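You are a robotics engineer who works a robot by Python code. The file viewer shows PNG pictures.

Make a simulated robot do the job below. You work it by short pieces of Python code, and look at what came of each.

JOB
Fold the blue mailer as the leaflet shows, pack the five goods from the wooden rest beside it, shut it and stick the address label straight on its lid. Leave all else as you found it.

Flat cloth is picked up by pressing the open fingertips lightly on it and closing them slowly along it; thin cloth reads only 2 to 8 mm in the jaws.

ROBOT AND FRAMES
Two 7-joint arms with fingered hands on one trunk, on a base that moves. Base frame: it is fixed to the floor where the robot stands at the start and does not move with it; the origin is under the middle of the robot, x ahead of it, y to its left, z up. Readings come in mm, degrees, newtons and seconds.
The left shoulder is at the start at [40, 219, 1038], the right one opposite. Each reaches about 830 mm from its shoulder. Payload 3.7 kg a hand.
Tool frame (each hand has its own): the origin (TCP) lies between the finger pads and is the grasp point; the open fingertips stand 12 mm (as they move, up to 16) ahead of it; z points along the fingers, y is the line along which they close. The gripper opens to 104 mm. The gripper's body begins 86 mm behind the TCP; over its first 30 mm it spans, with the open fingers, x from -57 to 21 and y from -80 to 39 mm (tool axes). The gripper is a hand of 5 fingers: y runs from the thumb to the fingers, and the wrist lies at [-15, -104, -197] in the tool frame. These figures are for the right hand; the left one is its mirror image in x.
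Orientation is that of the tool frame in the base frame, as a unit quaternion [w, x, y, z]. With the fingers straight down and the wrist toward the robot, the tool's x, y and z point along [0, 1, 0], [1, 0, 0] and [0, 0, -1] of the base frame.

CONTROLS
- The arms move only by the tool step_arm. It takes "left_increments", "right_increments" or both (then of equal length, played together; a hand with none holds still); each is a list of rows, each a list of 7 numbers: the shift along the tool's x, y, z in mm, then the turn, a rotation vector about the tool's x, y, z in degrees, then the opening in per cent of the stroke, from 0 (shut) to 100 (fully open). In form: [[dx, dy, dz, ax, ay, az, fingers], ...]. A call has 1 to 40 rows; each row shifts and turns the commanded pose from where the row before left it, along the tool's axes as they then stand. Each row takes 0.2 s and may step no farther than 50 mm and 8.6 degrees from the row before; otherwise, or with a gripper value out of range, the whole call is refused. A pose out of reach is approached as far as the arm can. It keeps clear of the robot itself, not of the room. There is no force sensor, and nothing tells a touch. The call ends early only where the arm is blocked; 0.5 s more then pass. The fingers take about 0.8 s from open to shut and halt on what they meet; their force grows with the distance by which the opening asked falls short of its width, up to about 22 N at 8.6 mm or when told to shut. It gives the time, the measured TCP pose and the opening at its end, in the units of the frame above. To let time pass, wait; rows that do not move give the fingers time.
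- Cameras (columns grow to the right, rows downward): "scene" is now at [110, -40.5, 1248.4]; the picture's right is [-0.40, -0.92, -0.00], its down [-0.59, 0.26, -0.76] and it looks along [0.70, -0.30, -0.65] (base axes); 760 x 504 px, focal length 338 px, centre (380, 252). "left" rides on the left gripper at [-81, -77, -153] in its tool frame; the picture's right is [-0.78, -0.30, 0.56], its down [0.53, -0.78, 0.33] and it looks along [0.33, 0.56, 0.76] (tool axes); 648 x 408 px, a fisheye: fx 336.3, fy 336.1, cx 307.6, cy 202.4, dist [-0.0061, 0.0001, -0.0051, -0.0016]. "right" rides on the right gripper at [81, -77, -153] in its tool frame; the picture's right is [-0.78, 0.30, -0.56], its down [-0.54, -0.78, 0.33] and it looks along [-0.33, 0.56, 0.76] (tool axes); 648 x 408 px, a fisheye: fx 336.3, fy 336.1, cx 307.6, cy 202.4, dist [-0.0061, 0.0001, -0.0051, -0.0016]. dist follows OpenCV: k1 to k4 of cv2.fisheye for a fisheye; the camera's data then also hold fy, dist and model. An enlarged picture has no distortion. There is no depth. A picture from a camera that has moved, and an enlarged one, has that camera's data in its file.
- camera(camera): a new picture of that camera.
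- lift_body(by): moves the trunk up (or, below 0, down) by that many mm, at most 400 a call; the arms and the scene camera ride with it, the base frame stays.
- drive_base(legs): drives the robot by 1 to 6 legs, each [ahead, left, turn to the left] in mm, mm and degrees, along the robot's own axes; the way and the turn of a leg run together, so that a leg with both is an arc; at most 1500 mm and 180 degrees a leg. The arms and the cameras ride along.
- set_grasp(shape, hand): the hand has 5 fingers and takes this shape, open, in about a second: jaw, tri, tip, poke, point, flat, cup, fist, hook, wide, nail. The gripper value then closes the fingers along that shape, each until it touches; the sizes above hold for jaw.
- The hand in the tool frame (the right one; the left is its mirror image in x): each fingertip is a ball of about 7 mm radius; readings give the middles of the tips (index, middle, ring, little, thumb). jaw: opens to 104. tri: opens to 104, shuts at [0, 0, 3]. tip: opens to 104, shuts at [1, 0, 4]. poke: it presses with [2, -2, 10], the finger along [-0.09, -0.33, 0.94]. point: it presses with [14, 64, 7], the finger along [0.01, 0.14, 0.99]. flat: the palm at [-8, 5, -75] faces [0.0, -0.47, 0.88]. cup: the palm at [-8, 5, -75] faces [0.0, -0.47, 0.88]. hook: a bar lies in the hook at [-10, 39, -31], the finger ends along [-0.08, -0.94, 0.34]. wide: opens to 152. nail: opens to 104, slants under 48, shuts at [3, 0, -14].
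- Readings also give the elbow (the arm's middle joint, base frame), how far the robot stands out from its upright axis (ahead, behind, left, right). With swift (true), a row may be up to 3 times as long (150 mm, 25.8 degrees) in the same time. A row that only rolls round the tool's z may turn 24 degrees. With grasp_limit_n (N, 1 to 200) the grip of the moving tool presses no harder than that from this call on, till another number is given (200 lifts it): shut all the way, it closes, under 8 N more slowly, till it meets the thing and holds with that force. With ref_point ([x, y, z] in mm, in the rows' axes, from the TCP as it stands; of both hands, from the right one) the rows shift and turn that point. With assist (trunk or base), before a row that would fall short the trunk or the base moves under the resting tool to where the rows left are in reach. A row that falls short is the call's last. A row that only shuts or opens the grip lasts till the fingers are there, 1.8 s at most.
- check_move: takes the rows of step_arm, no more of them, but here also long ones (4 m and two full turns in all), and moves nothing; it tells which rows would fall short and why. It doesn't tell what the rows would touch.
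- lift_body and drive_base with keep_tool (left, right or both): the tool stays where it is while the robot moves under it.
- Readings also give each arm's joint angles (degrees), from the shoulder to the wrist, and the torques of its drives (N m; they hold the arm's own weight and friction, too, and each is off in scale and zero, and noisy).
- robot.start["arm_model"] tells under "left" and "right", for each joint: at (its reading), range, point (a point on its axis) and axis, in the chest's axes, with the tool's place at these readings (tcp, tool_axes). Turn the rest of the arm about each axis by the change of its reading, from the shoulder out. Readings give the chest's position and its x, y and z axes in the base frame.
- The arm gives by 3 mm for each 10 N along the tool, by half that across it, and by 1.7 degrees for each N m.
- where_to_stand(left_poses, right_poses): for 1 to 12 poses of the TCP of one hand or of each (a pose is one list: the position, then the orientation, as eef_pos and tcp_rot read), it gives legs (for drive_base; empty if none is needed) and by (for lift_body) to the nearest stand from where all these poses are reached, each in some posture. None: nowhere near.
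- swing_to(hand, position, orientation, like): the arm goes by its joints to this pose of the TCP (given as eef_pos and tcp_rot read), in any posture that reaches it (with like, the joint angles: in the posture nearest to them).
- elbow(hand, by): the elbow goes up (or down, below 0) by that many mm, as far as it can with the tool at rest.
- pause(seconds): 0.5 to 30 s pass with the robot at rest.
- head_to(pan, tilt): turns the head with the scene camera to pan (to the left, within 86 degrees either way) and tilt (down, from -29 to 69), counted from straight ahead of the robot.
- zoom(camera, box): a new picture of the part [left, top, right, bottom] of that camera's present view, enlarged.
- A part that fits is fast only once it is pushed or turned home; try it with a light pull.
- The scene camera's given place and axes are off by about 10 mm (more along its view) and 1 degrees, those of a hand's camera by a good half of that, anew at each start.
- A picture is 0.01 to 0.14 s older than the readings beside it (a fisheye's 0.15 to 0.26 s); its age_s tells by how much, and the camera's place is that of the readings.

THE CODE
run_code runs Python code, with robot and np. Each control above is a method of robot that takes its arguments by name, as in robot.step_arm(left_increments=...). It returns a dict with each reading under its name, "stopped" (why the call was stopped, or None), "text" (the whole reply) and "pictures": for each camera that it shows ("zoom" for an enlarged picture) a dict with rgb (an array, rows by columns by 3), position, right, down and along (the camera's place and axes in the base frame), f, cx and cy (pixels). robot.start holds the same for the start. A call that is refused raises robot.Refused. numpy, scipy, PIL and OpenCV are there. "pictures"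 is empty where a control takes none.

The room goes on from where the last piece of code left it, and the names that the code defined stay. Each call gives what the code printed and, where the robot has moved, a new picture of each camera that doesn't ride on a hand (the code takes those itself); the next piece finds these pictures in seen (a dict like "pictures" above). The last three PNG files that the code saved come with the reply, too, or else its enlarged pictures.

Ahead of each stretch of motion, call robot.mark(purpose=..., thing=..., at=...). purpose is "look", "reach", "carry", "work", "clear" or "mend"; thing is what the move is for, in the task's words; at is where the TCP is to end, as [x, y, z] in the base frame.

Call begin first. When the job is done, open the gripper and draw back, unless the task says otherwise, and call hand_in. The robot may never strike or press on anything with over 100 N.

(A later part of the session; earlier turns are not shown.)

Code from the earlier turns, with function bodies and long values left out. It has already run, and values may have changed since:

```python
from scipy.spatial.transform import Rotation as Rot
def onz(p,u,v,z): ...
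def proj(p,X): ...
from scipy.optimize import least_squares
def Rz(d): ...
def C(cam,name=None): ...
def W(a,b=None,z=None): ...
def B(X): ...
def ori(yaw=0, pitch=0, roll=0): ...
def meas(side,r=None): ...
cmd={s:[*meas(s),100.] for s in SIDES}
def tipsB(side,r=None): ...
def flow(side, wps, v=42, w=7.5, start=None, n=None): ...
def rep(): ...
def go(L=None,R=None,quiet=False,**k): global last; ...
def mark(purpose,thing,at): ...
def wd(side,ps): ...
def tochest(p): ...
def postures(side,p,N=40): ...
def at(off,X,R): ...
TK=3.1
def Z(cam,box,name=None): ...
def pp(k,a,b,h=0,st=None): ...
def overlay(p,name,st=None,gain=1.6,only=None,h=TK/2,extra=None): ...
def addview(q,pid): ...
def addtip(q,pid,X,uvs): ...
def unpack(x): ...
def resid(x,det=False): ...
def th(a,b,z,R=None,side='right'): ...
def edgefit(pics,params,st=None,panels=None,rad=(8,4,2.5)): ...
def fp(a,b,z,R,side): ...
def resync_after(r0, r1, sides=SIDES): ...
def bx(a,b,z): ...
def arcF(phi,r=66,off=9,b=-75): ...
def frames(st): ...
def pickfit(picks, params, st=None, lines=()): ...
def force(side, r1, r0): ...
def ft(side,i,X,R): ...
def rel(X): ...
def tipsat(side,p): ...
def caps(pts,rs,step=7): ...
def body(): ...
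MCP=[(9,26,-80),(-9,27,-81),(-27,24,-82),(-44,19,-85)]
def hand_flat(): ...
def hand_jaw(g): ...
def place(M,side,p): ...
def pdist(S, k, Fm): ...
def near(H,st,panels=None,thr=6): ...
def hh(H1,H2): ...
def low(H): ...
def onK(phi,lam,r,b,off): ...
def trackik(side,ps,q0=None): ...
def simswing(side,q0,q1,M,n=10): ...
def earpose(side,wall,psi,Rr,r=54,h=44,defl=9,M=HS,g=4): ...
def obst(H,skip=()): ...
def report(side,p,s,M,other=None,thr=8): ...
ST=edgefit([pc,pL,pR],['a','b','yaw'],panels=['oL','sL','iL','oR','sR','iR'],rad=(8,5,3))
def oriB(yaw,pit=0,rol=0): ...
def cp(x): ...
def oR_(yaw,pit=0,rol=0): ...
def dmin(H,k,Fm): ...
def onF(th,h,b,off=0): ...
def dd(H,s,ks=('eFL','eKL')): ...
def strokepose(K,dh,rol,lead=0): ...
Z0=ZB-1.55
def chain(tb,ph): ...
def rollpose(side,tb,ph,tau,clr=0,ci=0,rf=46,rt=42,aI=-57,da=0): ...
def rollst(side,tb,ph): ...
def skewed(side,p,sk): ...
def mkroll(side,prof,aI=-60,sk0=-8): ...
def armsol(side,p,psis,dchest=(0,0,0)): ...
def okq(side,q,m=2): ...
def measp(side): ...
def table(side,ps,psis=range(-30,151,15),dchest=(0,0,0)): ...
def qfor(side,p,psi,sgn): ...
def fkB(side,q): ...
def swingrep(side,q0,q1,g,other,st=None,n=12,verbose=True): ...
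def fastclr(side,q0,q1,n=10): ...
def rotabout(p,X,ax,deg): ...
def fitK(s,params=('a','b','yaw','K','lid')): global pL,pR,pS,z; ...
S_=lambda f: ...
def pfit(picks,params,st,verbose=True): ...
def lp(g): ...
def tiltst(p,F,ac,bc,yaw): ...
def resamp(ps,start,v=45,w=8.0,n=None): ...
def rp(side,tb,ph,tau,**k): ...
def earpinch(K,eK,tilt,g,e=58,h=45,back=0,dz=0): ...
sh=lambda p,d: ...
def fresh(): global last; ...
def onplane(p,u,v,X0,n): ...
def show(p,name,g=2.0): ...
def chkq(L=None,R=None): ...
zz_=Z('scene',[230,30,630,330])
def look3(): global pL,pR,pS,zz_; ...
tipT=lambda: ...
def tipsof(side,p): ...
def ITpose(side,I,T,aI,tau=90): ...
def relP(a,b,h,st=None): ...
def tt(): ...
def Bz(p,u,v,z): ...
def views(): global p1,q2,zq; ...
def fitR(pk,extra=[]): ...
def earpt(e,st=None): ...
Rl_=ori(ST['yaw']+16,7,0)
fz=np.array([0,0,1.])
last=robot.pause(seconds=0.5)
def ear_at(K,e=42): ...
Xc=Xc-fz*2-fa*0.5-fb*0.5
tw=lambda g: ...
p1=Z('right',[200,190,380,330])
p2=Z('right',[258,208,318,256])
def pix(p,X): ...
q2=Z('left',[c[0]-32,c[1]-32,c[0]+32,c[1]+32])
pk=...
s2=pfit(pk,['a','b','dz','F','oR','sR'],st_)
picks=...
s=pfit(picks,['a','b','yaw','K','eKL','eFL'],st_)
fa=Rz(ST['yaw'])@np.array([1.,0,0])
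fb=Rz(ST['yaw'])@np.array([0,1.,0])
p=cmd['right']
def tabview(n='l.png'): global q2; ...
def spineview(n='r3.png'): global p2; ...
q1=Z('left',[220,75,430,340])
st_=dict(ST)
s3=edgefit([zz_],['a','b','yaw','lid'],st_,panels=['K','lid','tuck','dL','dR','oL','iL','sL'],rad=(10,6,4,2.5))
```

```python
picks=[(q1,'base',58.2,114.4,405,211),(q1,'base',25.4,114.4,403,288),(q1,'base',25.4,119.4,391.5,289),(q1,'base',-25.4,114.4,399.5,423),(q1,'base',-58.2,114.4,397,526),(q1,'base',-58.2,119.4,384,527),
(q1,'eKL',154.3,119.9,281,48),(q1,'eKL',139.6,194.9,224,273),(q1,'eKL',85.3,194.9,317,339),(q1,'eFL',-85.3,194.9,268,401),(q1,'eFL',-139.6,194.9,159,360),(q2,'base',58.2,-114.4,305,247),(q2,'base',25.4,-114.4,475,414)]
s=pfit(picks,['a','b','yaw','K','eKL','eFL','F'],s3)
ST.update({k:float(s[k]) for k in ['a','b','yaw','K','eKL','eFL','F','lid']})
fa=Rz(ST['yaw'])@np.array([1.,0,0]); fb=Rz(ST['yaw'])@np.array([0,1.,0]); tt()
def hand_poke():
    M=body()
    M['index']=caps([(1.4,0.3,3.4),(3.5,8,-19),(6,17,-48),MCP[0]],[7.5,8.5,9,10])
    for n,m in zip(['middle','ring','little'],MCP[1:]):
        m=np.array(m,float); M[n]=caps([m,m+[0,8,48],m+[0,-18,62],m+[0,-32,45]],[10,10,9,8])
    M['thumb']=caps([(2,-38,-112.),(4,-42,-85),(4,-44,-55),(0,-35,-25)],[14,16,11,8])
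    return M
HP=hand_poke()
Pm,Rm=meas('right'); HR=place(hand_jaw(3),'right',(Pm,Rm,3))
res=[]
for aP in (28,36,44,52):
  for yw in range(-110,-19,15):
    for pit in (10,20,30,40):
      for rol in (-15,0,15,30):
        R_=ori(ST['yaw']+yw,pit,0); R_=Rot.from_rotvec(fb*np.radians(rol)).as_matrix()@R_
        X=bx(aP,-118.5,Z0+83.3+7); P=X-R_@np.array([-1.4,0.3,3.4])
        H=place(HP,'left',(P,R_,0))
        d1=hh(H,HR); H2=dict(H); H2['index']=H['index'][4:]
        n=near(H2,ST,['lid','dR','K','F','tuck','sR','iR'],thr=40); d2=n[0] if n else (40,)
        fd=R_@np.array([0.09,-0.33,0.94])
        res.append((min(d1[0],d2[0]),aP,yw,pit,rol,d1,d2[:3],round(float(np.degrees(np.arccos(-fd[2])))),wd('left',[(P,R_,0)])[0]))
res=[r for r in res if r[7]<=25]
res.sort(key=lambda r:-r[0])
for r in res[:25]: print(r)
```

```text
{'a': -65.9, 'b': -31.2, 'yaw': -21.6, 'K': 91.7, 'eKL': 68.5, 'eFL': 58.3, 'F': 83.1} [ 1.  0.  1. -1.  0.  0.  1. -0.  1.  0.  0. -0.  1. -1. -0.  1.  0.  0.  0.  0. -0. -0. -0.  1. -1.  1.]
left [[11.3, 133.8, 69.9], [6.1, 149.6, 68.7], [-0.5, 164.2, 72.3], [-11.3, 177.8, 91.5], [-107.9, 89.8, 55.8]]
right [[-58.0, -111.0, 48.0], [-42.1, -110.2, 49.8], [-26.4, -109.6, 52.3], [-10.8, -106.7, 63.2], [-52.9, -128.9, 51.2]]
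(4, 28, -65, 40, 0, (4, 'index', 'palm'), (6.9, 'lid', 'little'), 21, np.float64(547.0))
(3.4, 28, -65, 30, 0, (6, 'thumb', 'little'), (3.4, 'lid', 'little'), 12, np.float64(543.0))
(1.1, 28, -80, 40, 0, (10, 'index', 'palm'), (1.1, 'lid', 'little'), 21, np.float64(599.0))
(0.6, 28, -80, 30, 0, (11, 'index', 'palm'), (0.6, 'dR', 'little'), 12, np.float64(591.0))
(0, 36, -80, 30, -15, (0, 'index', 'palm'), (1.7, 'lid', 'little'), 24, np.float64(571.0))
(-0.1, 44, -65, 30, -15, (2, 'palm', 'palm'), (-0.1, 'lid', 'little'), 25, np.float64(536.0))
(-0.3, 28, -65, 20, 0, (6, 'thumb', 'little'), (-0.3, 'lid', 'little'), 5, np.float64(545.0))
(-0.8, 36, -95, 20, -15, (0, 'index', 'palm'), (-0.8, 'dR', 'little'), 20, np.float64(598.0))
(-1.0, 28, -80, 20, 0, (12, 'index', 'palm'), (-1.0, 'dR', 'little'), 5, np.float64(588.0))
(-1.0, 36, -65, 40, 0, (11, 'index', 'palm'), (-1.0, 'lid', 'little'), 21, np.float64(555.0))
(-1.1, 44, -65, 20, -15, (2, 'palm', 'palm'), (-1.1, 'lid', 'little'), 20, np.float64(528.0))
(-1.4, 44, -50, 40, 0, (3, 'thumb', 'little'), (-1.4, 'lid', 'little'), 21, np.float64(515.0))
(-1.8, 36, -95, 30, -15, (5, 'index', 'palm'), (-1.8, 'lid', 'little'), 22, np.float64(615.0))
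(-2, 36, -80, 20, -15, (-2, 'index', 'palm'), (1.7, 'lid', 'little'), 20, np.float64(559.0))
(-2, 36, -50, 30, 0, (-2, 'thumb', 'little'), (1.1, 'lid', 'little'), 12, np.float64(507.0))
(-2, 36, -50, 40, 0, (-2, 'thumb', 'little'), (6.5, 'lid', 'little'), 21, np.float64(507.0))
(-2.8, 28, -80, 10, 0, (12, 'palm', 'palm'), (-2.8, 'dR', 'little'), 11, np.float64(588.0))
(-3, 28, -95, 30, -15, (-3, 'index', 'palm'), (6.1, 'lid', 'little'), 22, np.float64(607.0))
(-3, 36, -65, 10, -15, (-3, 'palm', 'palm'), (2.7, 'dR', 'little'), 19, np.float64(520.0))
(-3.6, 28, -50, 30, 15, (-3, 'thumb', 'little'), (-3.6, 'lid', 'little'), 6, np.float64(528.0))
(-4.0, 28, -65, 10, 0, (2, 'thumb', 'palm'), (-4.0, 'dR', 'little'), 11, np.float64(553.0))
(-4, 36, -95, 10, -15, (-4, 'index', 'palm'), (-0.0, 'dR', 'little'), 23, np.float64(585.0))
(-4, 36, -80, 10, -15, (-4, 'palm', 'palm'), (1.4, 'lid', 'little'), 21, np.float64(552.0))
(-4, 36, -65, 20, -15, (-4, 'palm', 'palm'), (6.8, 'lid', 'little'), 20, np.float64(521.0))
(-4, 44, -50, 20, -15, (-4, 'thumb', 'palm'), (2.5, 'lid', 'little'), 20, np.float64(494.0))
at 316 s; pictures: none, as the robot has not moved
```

```python
Xp=tipsB('right')[1]*0.5+tipsB('right')[4]*0.5
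for tilt in (15,22,28):
    pr=rotabout((Pm,Rm,3),Xp,fb,-tilt)
    HR=place(hand_jaw(3),'right',pr)
    print('tilt',tilt,(Rz(-ST['yaw'])@pr[1][:,2]).round(2),near(HR,ST,['F','base'],thr=8)[:2], chkq(R=resamp([rotabout(cmd['right'],Xp,fb,-tilt)],cmd['right'])))
    res=[]
    for aP in (16,22,28,34):
      for yw in (-85,-75,-65,-55):
        for pit in (20,27,34):
            R_=ori(ST['yaw']+yw,pit,0)
            X=bx(aP,-118.5,Z0+83.3+7); P=X-R_@np.array([-1.4,0.3,3.4])
            H=place(HP,'left',(P,R_,0))
            d1=hh(H,HR); H2=dict(H); H2['index']=H['index'][4:]
            n=near(H2,ST,['lid','dR','K','F','tuck'],thr=40); d2=n[0] if n else (40,)
            res.append((min(d1[0]-10,d2[0]),aP,yw,pit,d1,d2[:3],wd('left',[(P,R_,0)])[0]))
    res.sort(key=lambda r:-r[0])
    for r in res[:4]: print('  ',r)
```

```text
tilt 15 [ 0.3 -0.1 -1. ] [(7.6, 'F', 'index', [-157, -89], 'in')] check 2 : every row is in reach
   (11.1, 16, -85, 27, (23, 'thumb', 'little'), (11.1, 'lid', 'little'), np.float64(594.0))
   (11.1, 16, -85, 34, (23, 'index', 'little'), (11.1, 'lid', 'little'), np.float64(599.0))
   (11.0, 16, -85, 20, (23, 'index', 'little'), (11.0, 'lid', 'little'), np.float64(590.0))
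   (8.0, 22, -75, 34, (21, 'thumb', 'little'), (8.0, 'lid', 'little'), np.float64(571.0))
tilt 22 [ 0.4 -0.1 -0.9] [(2.3, 'F', 'index', [-157, -89], 'in')] check 3 : every row is in reach
   (11.1, 16, -85, 27, (23, 'index', 'little'), (11.1, 'lid', 'little'), np.float64(594.0))
   (11.1, 16, -85, 34, (23, 'index', 'little'), (11.1, 'lid', 'little'), np.float64(599.0))
   (11.0, 16, -85, 20, (23, 'index', 'little'), (11.0, 'lid', 'little'), np.float64(590.0))
   (10.8, 16, -75, 20, (21, 'thumb', 'little'), (10.8, 'dR', 'little'), np.float64(562.0))
tilt 28 [ 0.5 -0.1 -0.9] [(-1.9, 'F', 'index', [-157, -89], 'in')] check 4 : every row is in reach
   (13, 16, -75, 34, (23, 'thumb', 'little'), (14.0, 'lid', 'little'), np.float64(566.0))
   (12.4, 16, -75, 27, (24, 'thumb', 'little'), (12.4, 'dR', 'little'), np.float64(562.0))
   (11.1, 16, -85, 27, (25, 'index', 'little'), (11.1, 'lid', 'little'), np.float64(594.0))
   (11.1, 16, -85, 34, (25, 'index', 'little'), (11.1, 'lid', 'little'), np.float64(599.0))
at 316 s; pictures: scene
```

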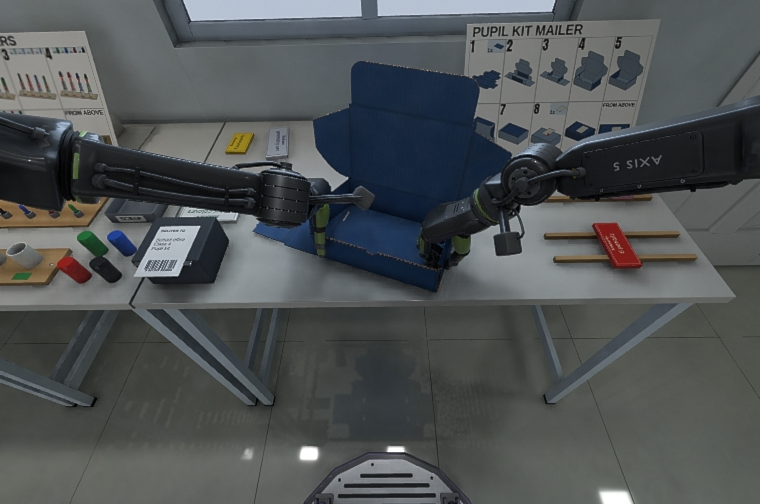

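```python
p=cmd['left']
Ll=[(p[0]+fz*14-fa*3,p[1],82),(p[0]+fz*40-fa*12-fb*6,p[1],86),(p[0]+fz*62-fa*22-fb*22,ori(ST['yaw']+9,9,0),86)]
H=place(hand_jaw(125),'left',Ll[-1]); print(near(H,ST,['lid','dL','K','F','eKL'],thr=25)[:3],chkq(L=Ll))
mark('reach','top fold of the right wall (press the tabs home)',bx(22,-118.5,Z0+95))
go(L=Ll,quiet=True)
last=robot.set_grasp(shape='poke',hand='left'); cmd['left'][2]=100
print(np.array(last['left_fingertips']),last['left_finger_gap']); rep()
show(C('left'),'l.png',1.8)
```

```text
[] check 3 : every row is in reach
Traceback (most recent call last):
  File "code237", line 5, in <module>
    go(L=Ll,quiet=True)
    ~~^^^^^^^^^^^^^^^^^
  File "code18", line 71, in go
    last=robot.step_arm(**kw,**k)
Refused: row 3 steps farther than a row can; nothing moved
at 316 s; pictures: scene
```

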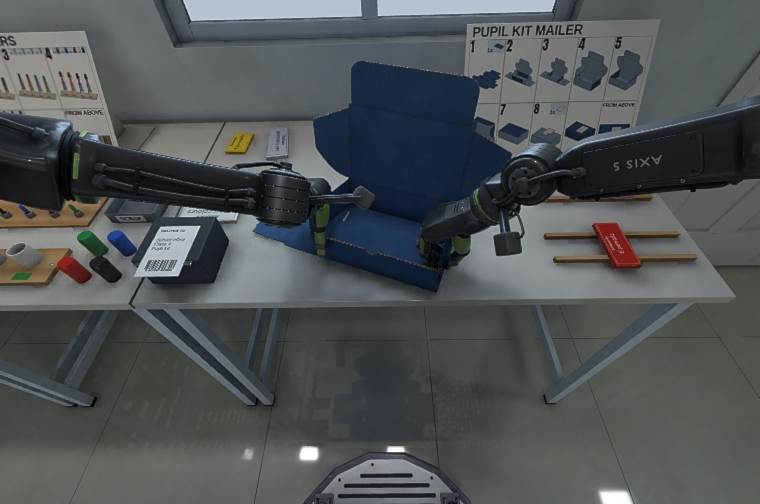

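```python
Ll=[Ll[0]]+resamp(Ll[1:],Ll[0],v=30,w=6)
go(L=Ll,quiet=True)
last=robot.set_grasp(shape='poke',hand='left'); cmd['left'][2]=100
print(np.array(last['left_fingertips']),last['left_finger_gap']); rep()
show(C('left'),'l.png',1.8)
```

```text
[[ -1.7   3.8   3.6]
 [  8.9  -3.6 -41.9]
 [ 24.7  -6.5 -50.1]
 [ 39.8  -9.5 -53.9]
 [-12.2   0.1 -38.1]] 0.0
left P [-97.   81.5 927.6] err [-1.3  0.9  2.6] rot [-0.2 -0.2 -0.2] gap 0.0 q [ 108.   36. -121.  115.   43.  -52.   89.]
right P [-159.3 -125.8  854. ] err [-0.1  4.9 13.3] rot [ 0.5 -0.6  0.1] gap 12.8 q [ 108.   36. -133.  103.  -65.   26.  154.]
at 319 s; pictures: scene, l.png
```

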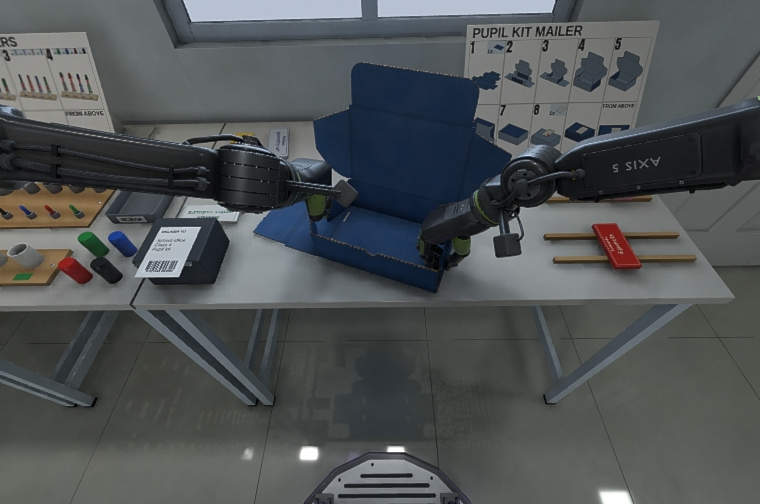

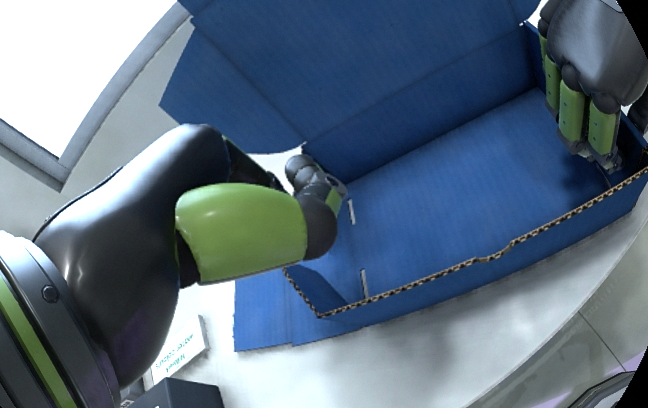

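```python
def hand_poke():
    M=body()
    M['index']=caps([(1.7,3.8,3.6),(3.5,11,-19),(6,19,-48),MCP[0]],[7.5,8.5,9,10])
    for n,m,t in zip(['middle','ring','little'],MCP[1:],[(-9,-3.6,-42),(-25,-6.5,-50),(-40,-9.5,-54)]):
        m=np.array(m,float); t=np.array(t,float); M[n]=caps([m,m+[0,8,46],t+[0,16,12],t],[10,10,9,8])
    M['thumb']=caps([(2,-38,-112.),(8,-40,-85),(12,-38,-52),(12,-18,-40),(12,0,-38)],[14,16,11,9,8])
    return M
HP=hand_poke(); tP=np.array([-1.7,3.8,3.6])
Rk=ori(ST['yaw']-70,28,0)
Xk=bx(22,-118.5,Z0+83.3+7)
Hk=(Xk+fz*9-Rk@tP,Rk,100)
mid=(bx(-5,-50,Z0+122),ori(ST['yaw']-50,24,0),100)
Ll=flow('left',[mid,Hk],v=40,w=7.8)
pr=sh(rotabout(cmd['right'],Xp,fb,-18),fz*3+fb*1.5)
Rr=resamp([pr],cmd['right'],n=5)
print(len(Ll),chkq(L=Ll,R=Rr))
HR=place(hand_jaw(3),'right',rotabout((Pm,Rm,3),Xp,fb,-18))
for p in Ll[1::2]+[Ll[-1]]:
    H=place(HP,'left',p); print(rel(p[0]).round(0),hh(H,HR),near(H,ST,['lid','dR','dL','K','F','tuck','eKL','eFL'],thr=14)[:2])
```

```text
11 check 11 : every row is in reach
[-55.  64. 925.] (128, 'thumb', 'middle') []
[-40.  31. 925.] (97, 'thumb', 'palm') []
[-24.  -6. 925.] (62, 'index', 'palm') []
[ -7. -45. 924.] (29, 'index', 'little') []
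[ 12. -89. 913.] (15, 'thumb', 'little') []
[  22. -113.  903.] (12, 'thumb', 'little') [(9.9, 'lid', 'little', [225, -103], 'in'), (11.5, 'dR', 'little', [225, -112], 'in')]
at 319 s; pictures: scene
```

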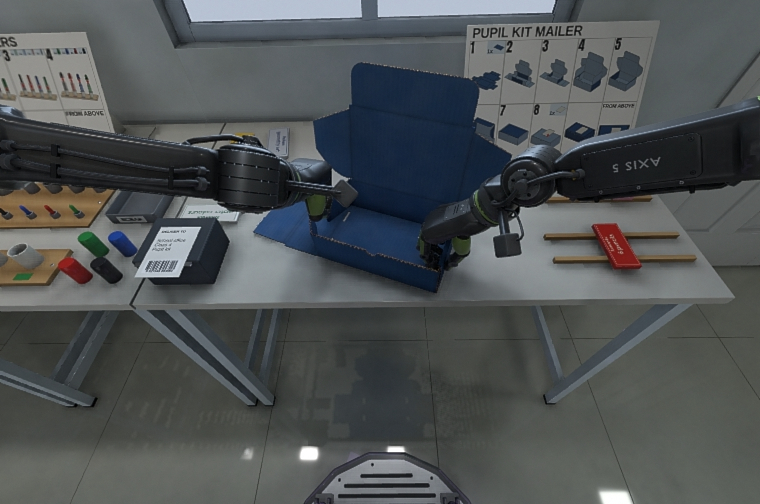

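```python
Rk=ori(ST['yaw']-73,28,0)
Xk=bx(26,-118.5,Z0+83.3+7)
Hk=(Xk+fz*8-Rk@tP,Rk,100)
mid=(bx(8,-50,Z0+122),ori(ST['yaw']-54,24,0),100)
Ll=flow('left',[mid,Hk],v=40,w=7.8)
print(len(Ll),chkq(L=Ll,R=Rr))
for p in Ll[-4:]:
    H=place(HP,'left',p); print(rel(p[0]).round(0),hh(H,HR),near(H,ST,['lid','dR','dL','K','F','tuck','eKL','eFL'],thr=14)[:1])
go(L=Ll,R=Rr); tt()
pL=C('left'); overlay(pL,'l.png',ST,1.8,only=['sR','iR','K','F','base'],h=0)
c=pix(pL,Xk); q3=Z('left',[c[0]-45,c[1]-45,c[0]+45,c[1]+45]); overlay(q3,'l2.png',ST,2.6,only=['sR'],h=-TK/2,extra=[tipsB('left')[0]])
spineview()
```

```text
11 check 11 : every row is in reach
[  4. -40. 924.] (39, 'index', 'little') []
[ 12. -62. 923.] (31, 'index', 'little') []
[ 19. -87. 914.] (24, 'thumb', 'little') [(13.9, 'lid', 'little', [235, -75], 'in')]
[  26. -113.  902.] (18, 'thumb', 'little') [(5.1, 'lid', 'little', [224, -106], 'in')]
t 324.1 | ["left joints allow a turn about the tool's z of: [30.0, -190.0]", "right joints allow a turn about the tool's z of: [30.0, -360.0]"]
left P [ -83.6 -145.7  905.6] err [-0.4  0.4  3.7] rot [-0.1  0.2 -0.3] gap 0.0 q [  95.    3. -130.   54.   21.   47.   74.]
right P [-155.9 -125.8  854.6] err [-0.8  5.  11.2] rot [ 0.7 -0.4  0.2] gap 12.0 q [  31.   26.  -32.  116. -137.   88.  150.]
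left [[24.1, -115.2, 100.7], [27.2, -84.9, 143.3], [40.7, -75.1, 148.1], [49.6, -66.6, 153.7], [13.0, -93.5, 137.5]]
right [[-53.3, -109.6, 46.8], [-38.3, -109.2, 51.8], [-23.3, -108.7, 59.8], [-14.3, -106.7, 75.7], [-49.4, -127.5, 51.4]]
at 324 s; pictures: scene, l.png, l2.png, r3.png
```

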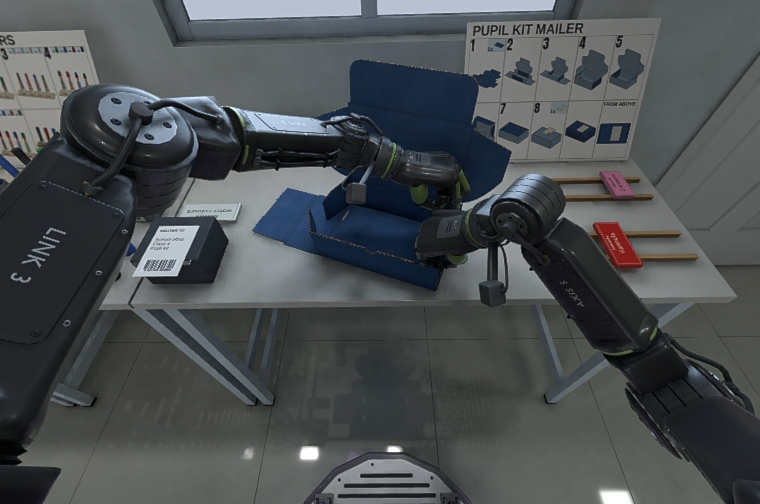

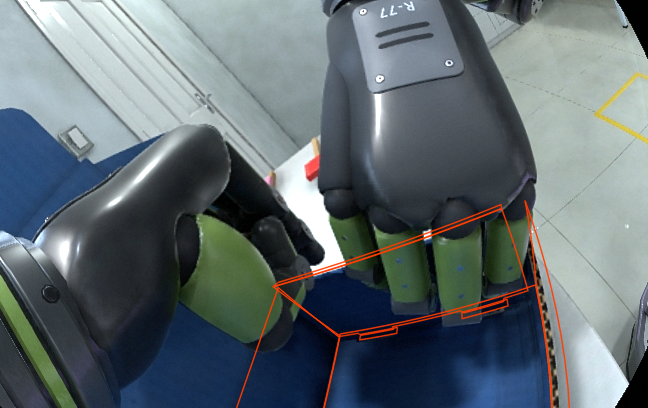

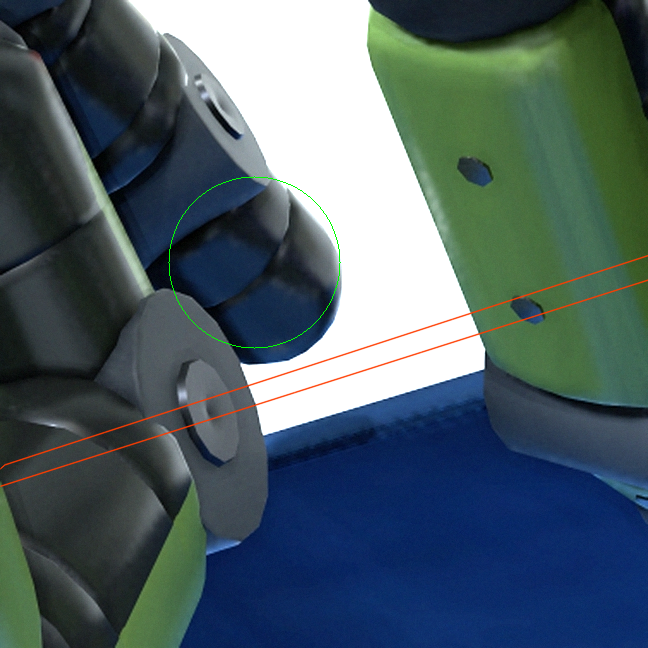

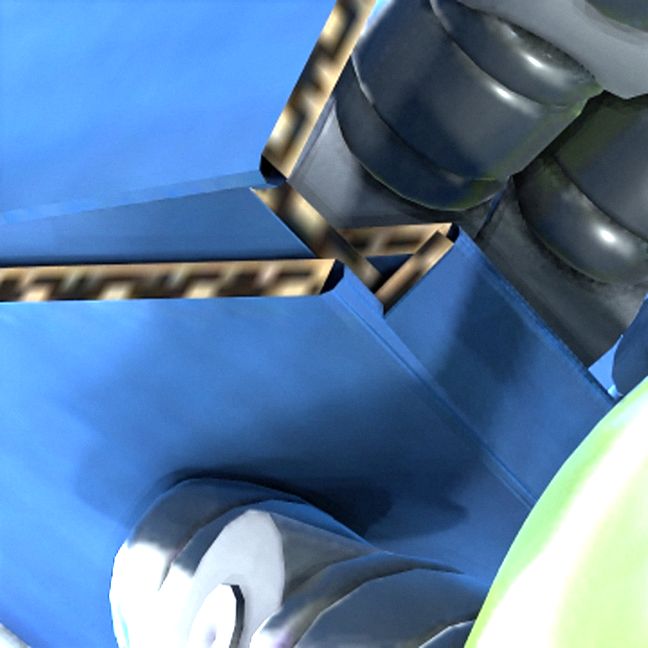

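```python
q2=Z('left',[270,240,450,390]); show(q2,'l.png',3.4); overlay(q2,'l2.png',ST,3.4,only=['sR','iR','K','base'],h=TK/2)
pR=C('right'); overlay(pR,'r.png',ST,2.0,only=['sR','oR','F','K'],h=0,extra=[tipsB('left')[0]])
```

```text
at 324 s; pictures: l.png, l2.png, r.png
```

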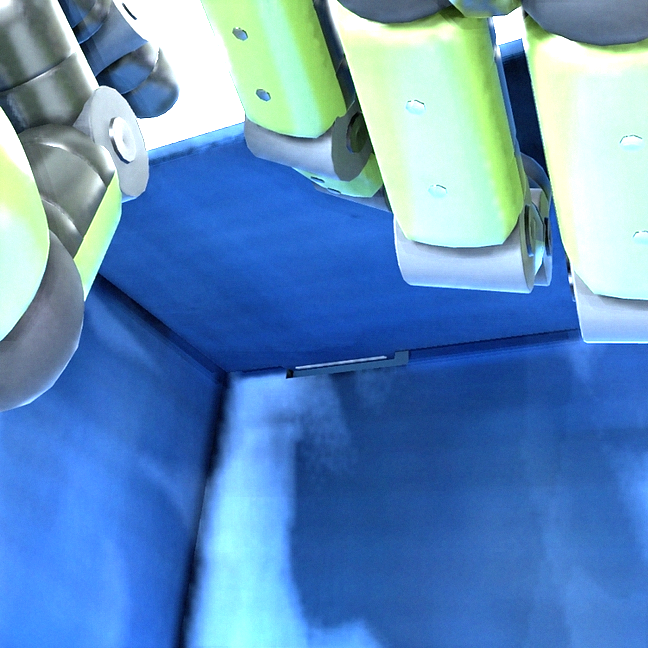

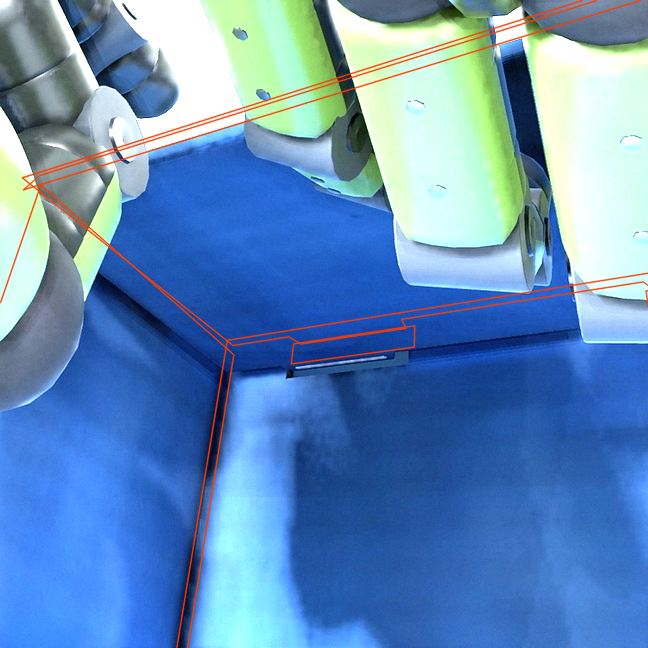

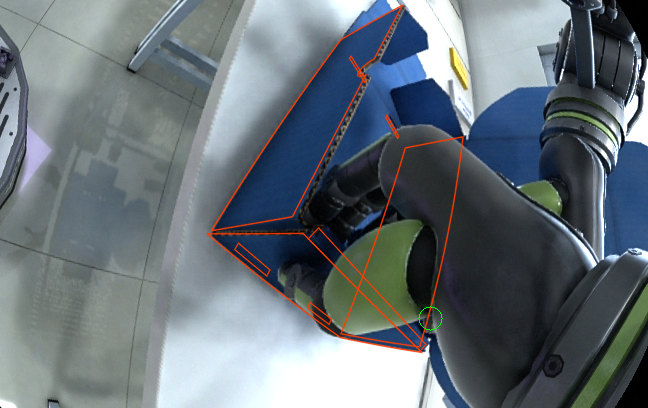

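```python
Pk=cmd['left'][0]-fb*2.2+fa*0.5
mark('work','top fold of the right wall (press the tabs home)',Pk-fz*20)
go(L=[(Pk-fz*d,Rk,100) for d in (8,14,18,21)]); tt()
q2=Z('left',[270,240,450,390]); show(q2,'l.png',3.4)
q3=Z('left',[335,305,415,365]); show(q3,'l2.png',4.5)
spineview()
```

```text
t 325.2 | ["left joints allow a turn about the tool's z of: [20.0, -180.0]"]
left P [ -83.5 -148.4  889.3] err [ 0.  -0.   8.4] rot [-0.6  0.2  0. ] gap 0.0 q [  89.    4. -122.   52.   11.   46.   77.]
right P [-156.1 -125.8  854.5] err [-1.   4.9 11.1] rot [ 0.6 -0.5  0. ] gap 11.9 q [  30.   26.  -32.  115. -138.   88.  150.]
left [[25.9, -121.2, 85.3], [28.0, -87.1, 126.8], [41.3, -77.2, 131.6], [50.2, -68.6, 137.1], [13.9, -95.8, 121.1]]
right [[-53.4, -109.7, 46.7], [-38.4, -109.3, 51.7], [-23.5, -108.9, 59.8], [-14.5, -106.9, 75.6], [-49.6, -127.6, 51.3]]
at 325 s; pictures: scene, l.png, l2.png, r3.png
```

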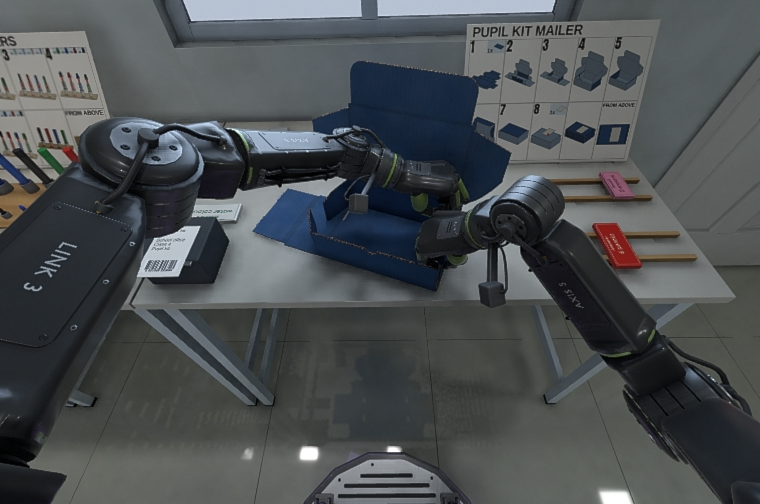

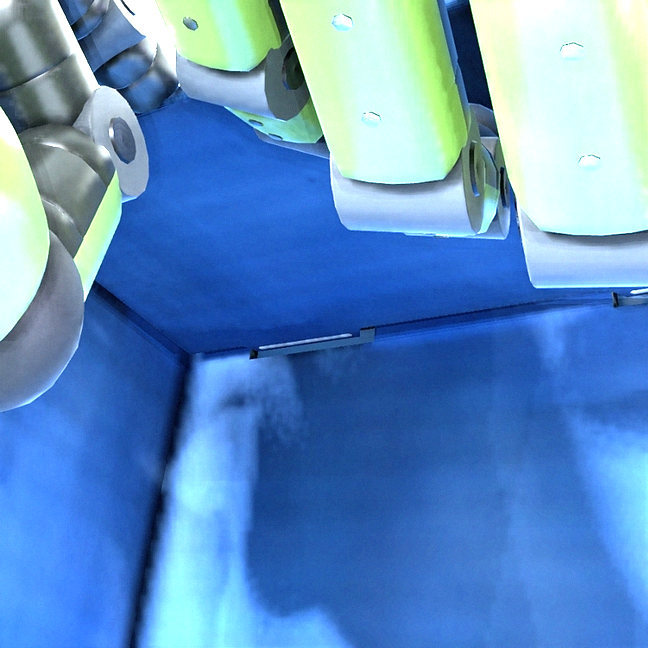

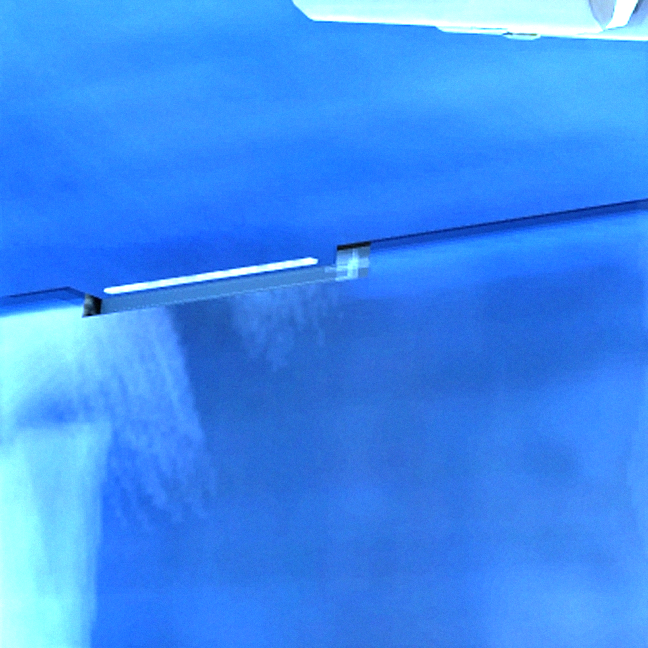

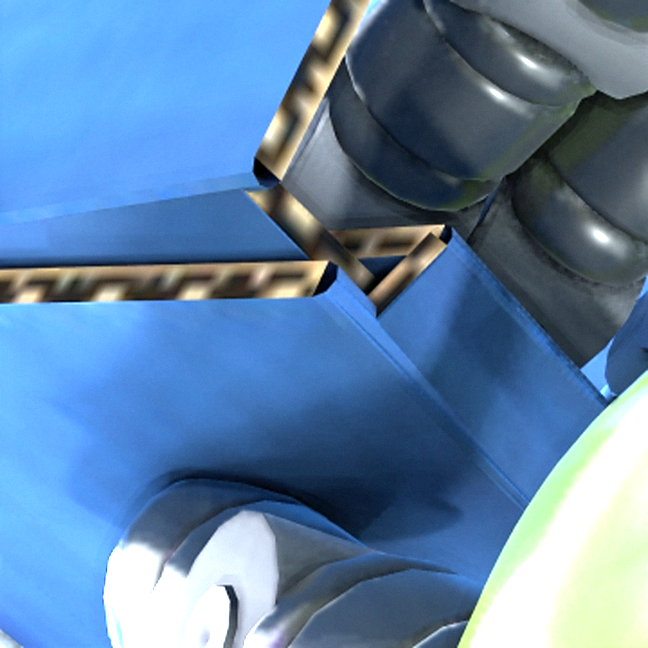

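```python
go(L=[(Pk-fz*d+fb*e,Rk,100) for d,e in ((25,1),(29,2),(32,2.5))]); tt()
q2=Z('left',[270,240,450,390]); show(q2,'l.png',3.4)
q3=Z('left',[335,305,415,365]); show(q3,'l2.png',4.5)
spineview()
```

```text
t 326.3 | ["left joints allow a turn about the tool's z of: [20.0, -180.0]"]
left P [ -85.  -149.7  874.5] err [-2.4 -3.7  4.6] rot [-0.6  0.4 -0.3] gap 0.0 q [  87.    3. -122.   50.   10.   46.   76.]
right P [-155.9 -126.   854.5] err [-0.8  4.8 11.1] rot [ 0.7 -0.6  0. ] gap 11.9 q [  30.   26.  -32.  115. -137.   88.  150.]
left [[27.6, -126.8, 71.8], [27.3, -88.9, 112.0], [40.7, -79.0, 116.7], [49.6, -70.4, 122.2], [13.1, -97.5, 106.3]]
right [[-53.1, -109.8, 46.7], [-38.1, -109.4, 51.7], [-23.3, -107.3, 59.4], [-14.2, -107.0, 75.7], [-49.3, -127.7, 51.3]]
at 326 s; pictures: scene, l.png, l2.png, r3.png
```

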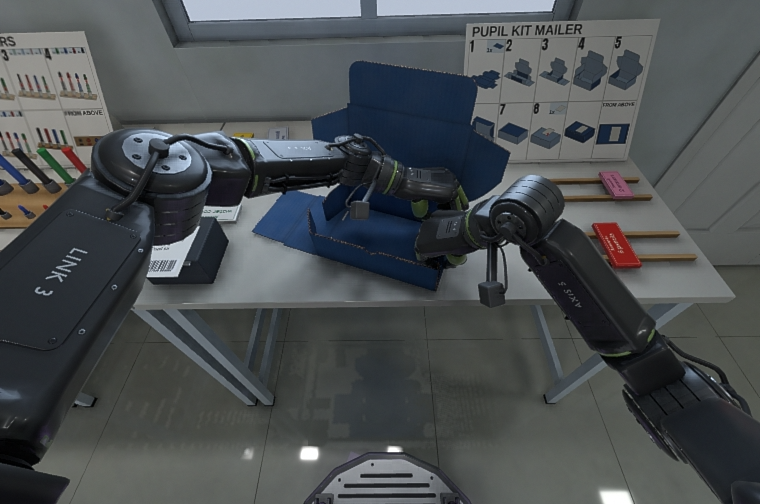

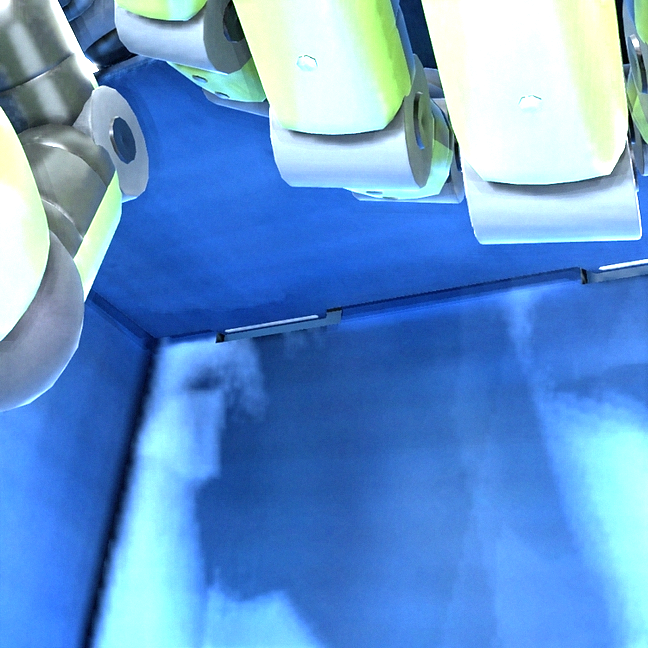

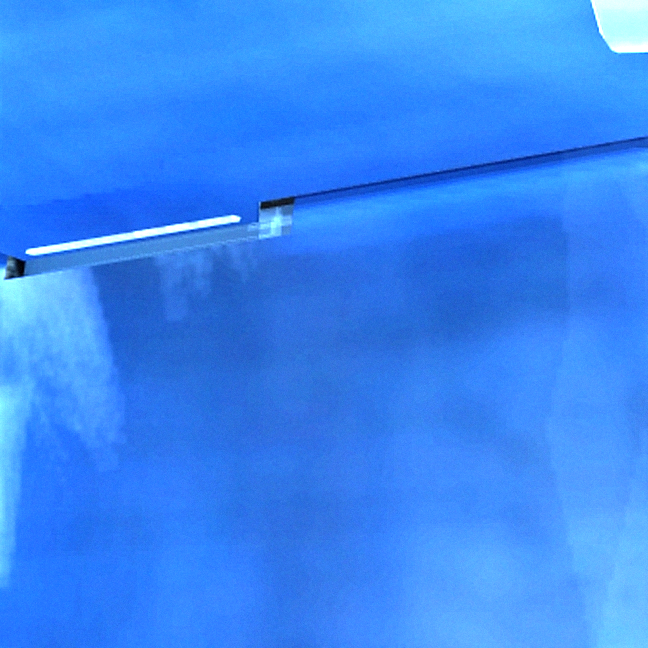

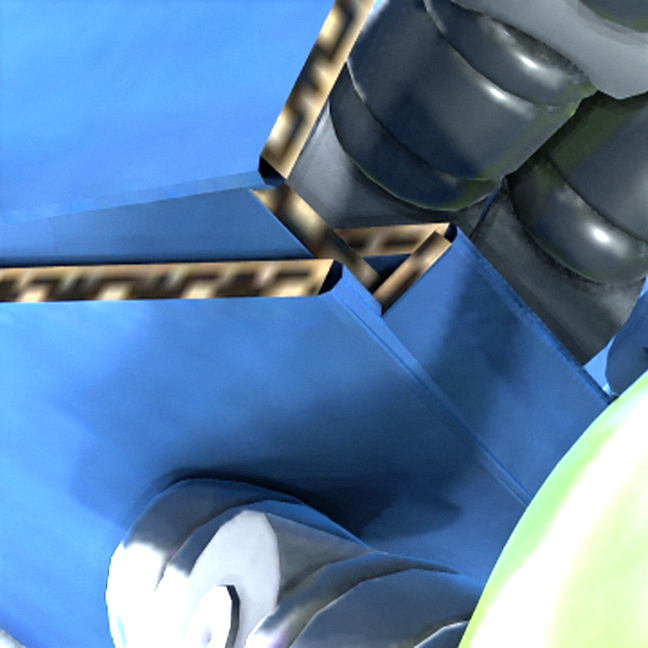

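```python
pL=C('left'); show(pL,'l.png',2.6)
q4=Z('left',[420,200,620,400]); show(q4,'l2.png',3.0)
picks=[(q2,'base',58.2,-114.4,216,343),(q2,'base',25.4,-114.4,341,323),(q2,'base',-25.4,-114.4,582,283),(q3,'base',58.2,-114.4,3,280),(q3,'base',25.4,-114.4,292,234)]
def pfit_h(picks,params,st,hh_=TK/2):
    def res(x):
        s=dict(st); s.update(zip(params,x)); o=[]
        for p,k,a,b,u,v in picks:
            X=pp(k,a,b,hh_,s); uv=np.ravel(proj(p,W(*X)))[:2]; o+=list((uv-[u,v])/p['f']*np.linalg.norm(W(*X)-np.array(p['position'])))
        return np.r_[o,0.01*(x-x0)]
    x0=np.array([st[k] for k in params],float); so=least_squares(res,x0)
    s=dict(st); s.update(zip(params,so.x)); print({k:round(float(s[k]),1) for k in params}, np.round(so.fun[:2*len(picks)],1)); return s
for prm in (['a','b','yaw'],['a','b','yaw','dz']):
    s=pfit_h(picks,prm,ST); 
    X=pp('base',26,-117.4,0,s); print('H2 foot in ST frame',rel(X).round(1))
    for u,v in [(100,70),(135,56)]:
        Y=B(onz(q2,u,v,Z0+83.3+s['dz'])); print('  ridge',rel(Y).round(1))
```

```text
{'a': -62.4, 'b': -27.5, 'yaw': -21.5} [-0.8 -0.1 -0.3 -0.1  1.3 -0.1 -0.5 -0.  -0.1 -0.1]
H2 foot in ST frame [  27.9 -112.7  802.2]
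  ridge [  23.5 -110.4  885.5]
  ridge [  15.6 -110.6  885.5]
{'a': -61.4, 'b': -30.8, 'yaw': -21.3, 'dz': -4.0} [-0.1  0.  -0.2 -0.1  0.1  0.   0.2  0.1 -0.  -0. ]
H2 foot in ST frame [  30.6 -115.2  798.2]
  ridge [  28.9 -115.6  881.5]
  ridge [  20.6 -115.8  881.5]
at 326 s; pictures: l.png, l2.png
```

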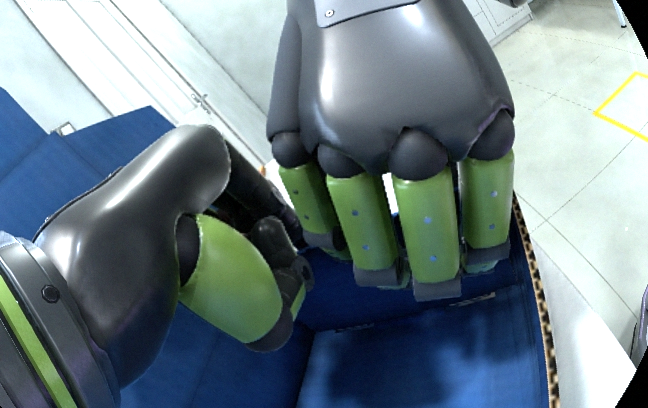

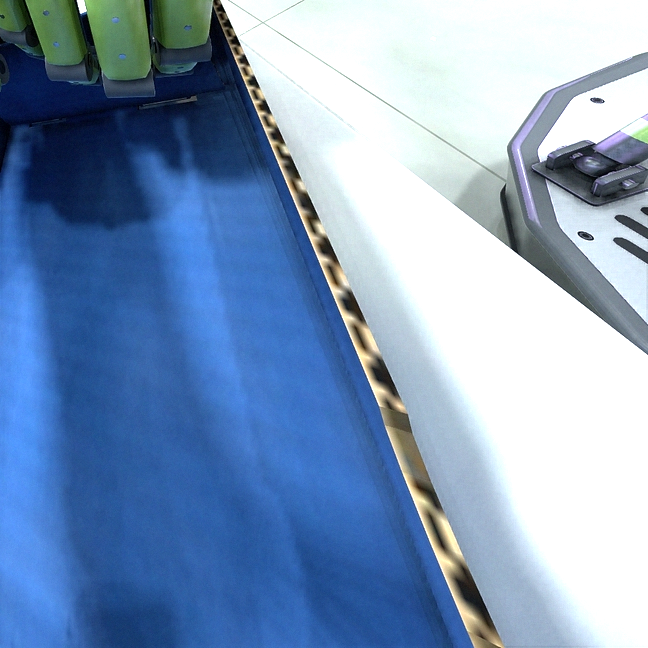

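```python
Pm_,Rm_=meas('right'); HR=place(hand_jaw(3),'right',(Pm_,Rm_,3))
Rk2=ori(ST['yaw']-73,17,0)
Xk=bx(27,-112.8,Z0+88.3)
Pk2=Xk-Rk2@tP
for dz_ in (8,-4):
    H=place(HP,'left',(Pk2+fz*dz_,Rk2,100)); print(hh(H,HR),near(H,ST,['lid','dR','K','tuck'],thr=14)[:1])
p=cmd['left']
Ll=[(p[0]+fz*16-fb*4,Rk,100),(Pk2+fz*8-fb*5,ori(ST['yaw']-73,23,0),100),(Pk2+fz*4,Rk2,100)]
print(chkq(L=Ll))
mark('mend','top fold of the right wall (press the tabs home)',Pk2)
go(L=Ll); tt()
pL=C('left'); c=pix(pL,Xk); q3=Z('left',[c[0]-45,c[1]-45,c[0]+45,c[1]+45]); overlay(q3,'l2.png',s,2.6,only=['sR'],h=-TK/2,extra=[tipsB('left')[0]])
```

```text
(18, 'thumb', 'little') [(1.0, 'lid', 'little', [222, -109], 'in')]
(15, 'thumb', 'little') [(-0.7, 'lid', 'little', [210, -109], 'in')]
check 3 : every row is in reach
t 327.3 | ["left joints allow a turn about the tool's z of: [20.0, -120.0]"]
left P [ -78.9 -141.6  900.3] err [ 1.3 -0.1  3.4] rot [-0.5 -0.   0.1] gap 0.0 q [  95.    2. -124.   53.   -2.   45.   92.]
right P [-157.4 -125.2  853.2] err [-2.3  5.6  9.8] rot [ 0.5 -0.4  0.2] gap 11.0 q [  30.   26.  -32.  116. -138.   88.  150.]
left [[26.9, -107.7, 95.3], [32.0, -87.0, 142.2], [45.6, -78.0, 148.1], [54.8, -70.5, 154.6], [17.6, -94.5, 135.7]]
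right [[-54.9, -109.6, 45.4], [-38.9, -109.2, 49.7], [-24.4, -106.9, 58.7], [-14.5, -106.9, 74.6], [-49.9, -128.0, 50.8]]
at 327 s; pictures: scene, l2.png
```

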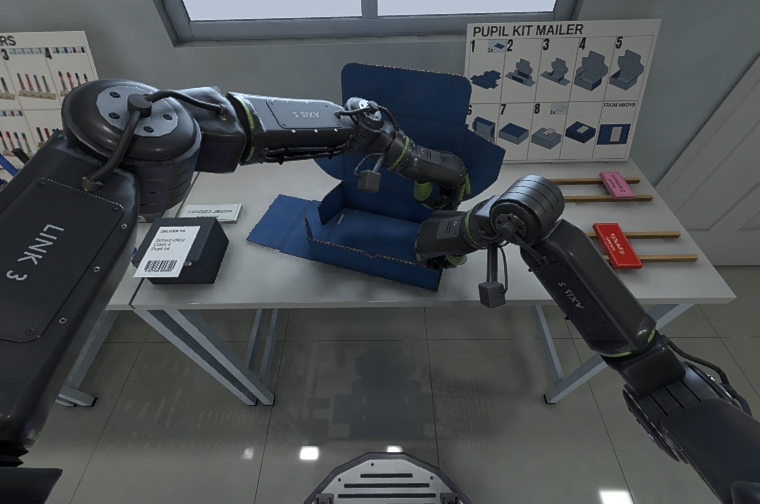

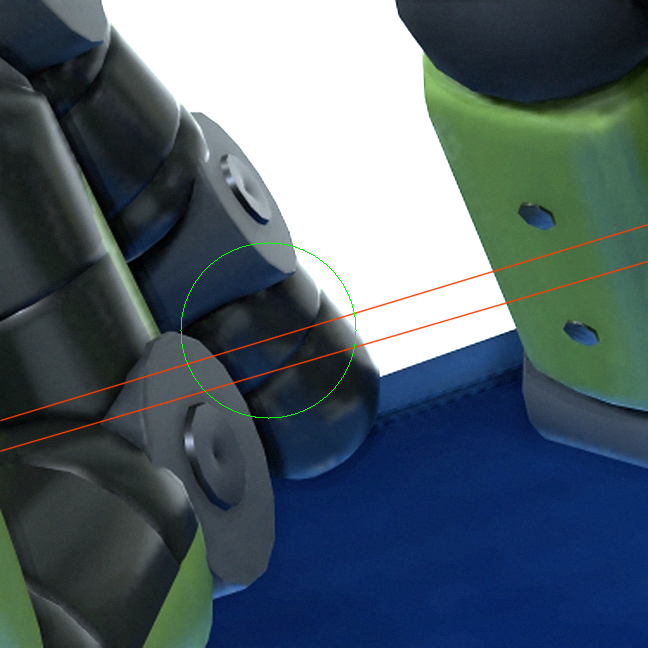

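```python
last=robot.pause(seconds=0.5); tt(); print(np.array(last['left_fingertips'][0]), np.round(meas('left')[0]-cmd['left'][0],1))
pL=C('left'); c=pix(pL,Xk); q3=Z('left',[c[0]-45,c[1]-45,c[0]+45,c[1]+45]); overlay(q3,'l2.png',s,2.6,only=['sR'],h=-TK/2,extra=[tipsB('left')[0]])
q2=Z('left',[270,215,510,375]); show(q2,'l.png',3.6)
spineview()
```

```text
left [[26.6, -110.3, 95.5], [31.8, -87.1, 142.3], [45.5, -78.2, 148.2], [54.7, -70.7, 154.7], [17.4, -94.7, 135.8]]
right [[-54.9, -109.6, 45.4], [-38.9, -109.2, 49.7], [-24.4, -107.0, 58.7], [-15.3, -105.1, 75.6], [-49.9, -128.0, 50.8]]
[-2.5  1.2  3.2] [ 1.1 -0.2  3.5]
at 328 s; pictures: scene, l2.png, l.png, r3.png
```

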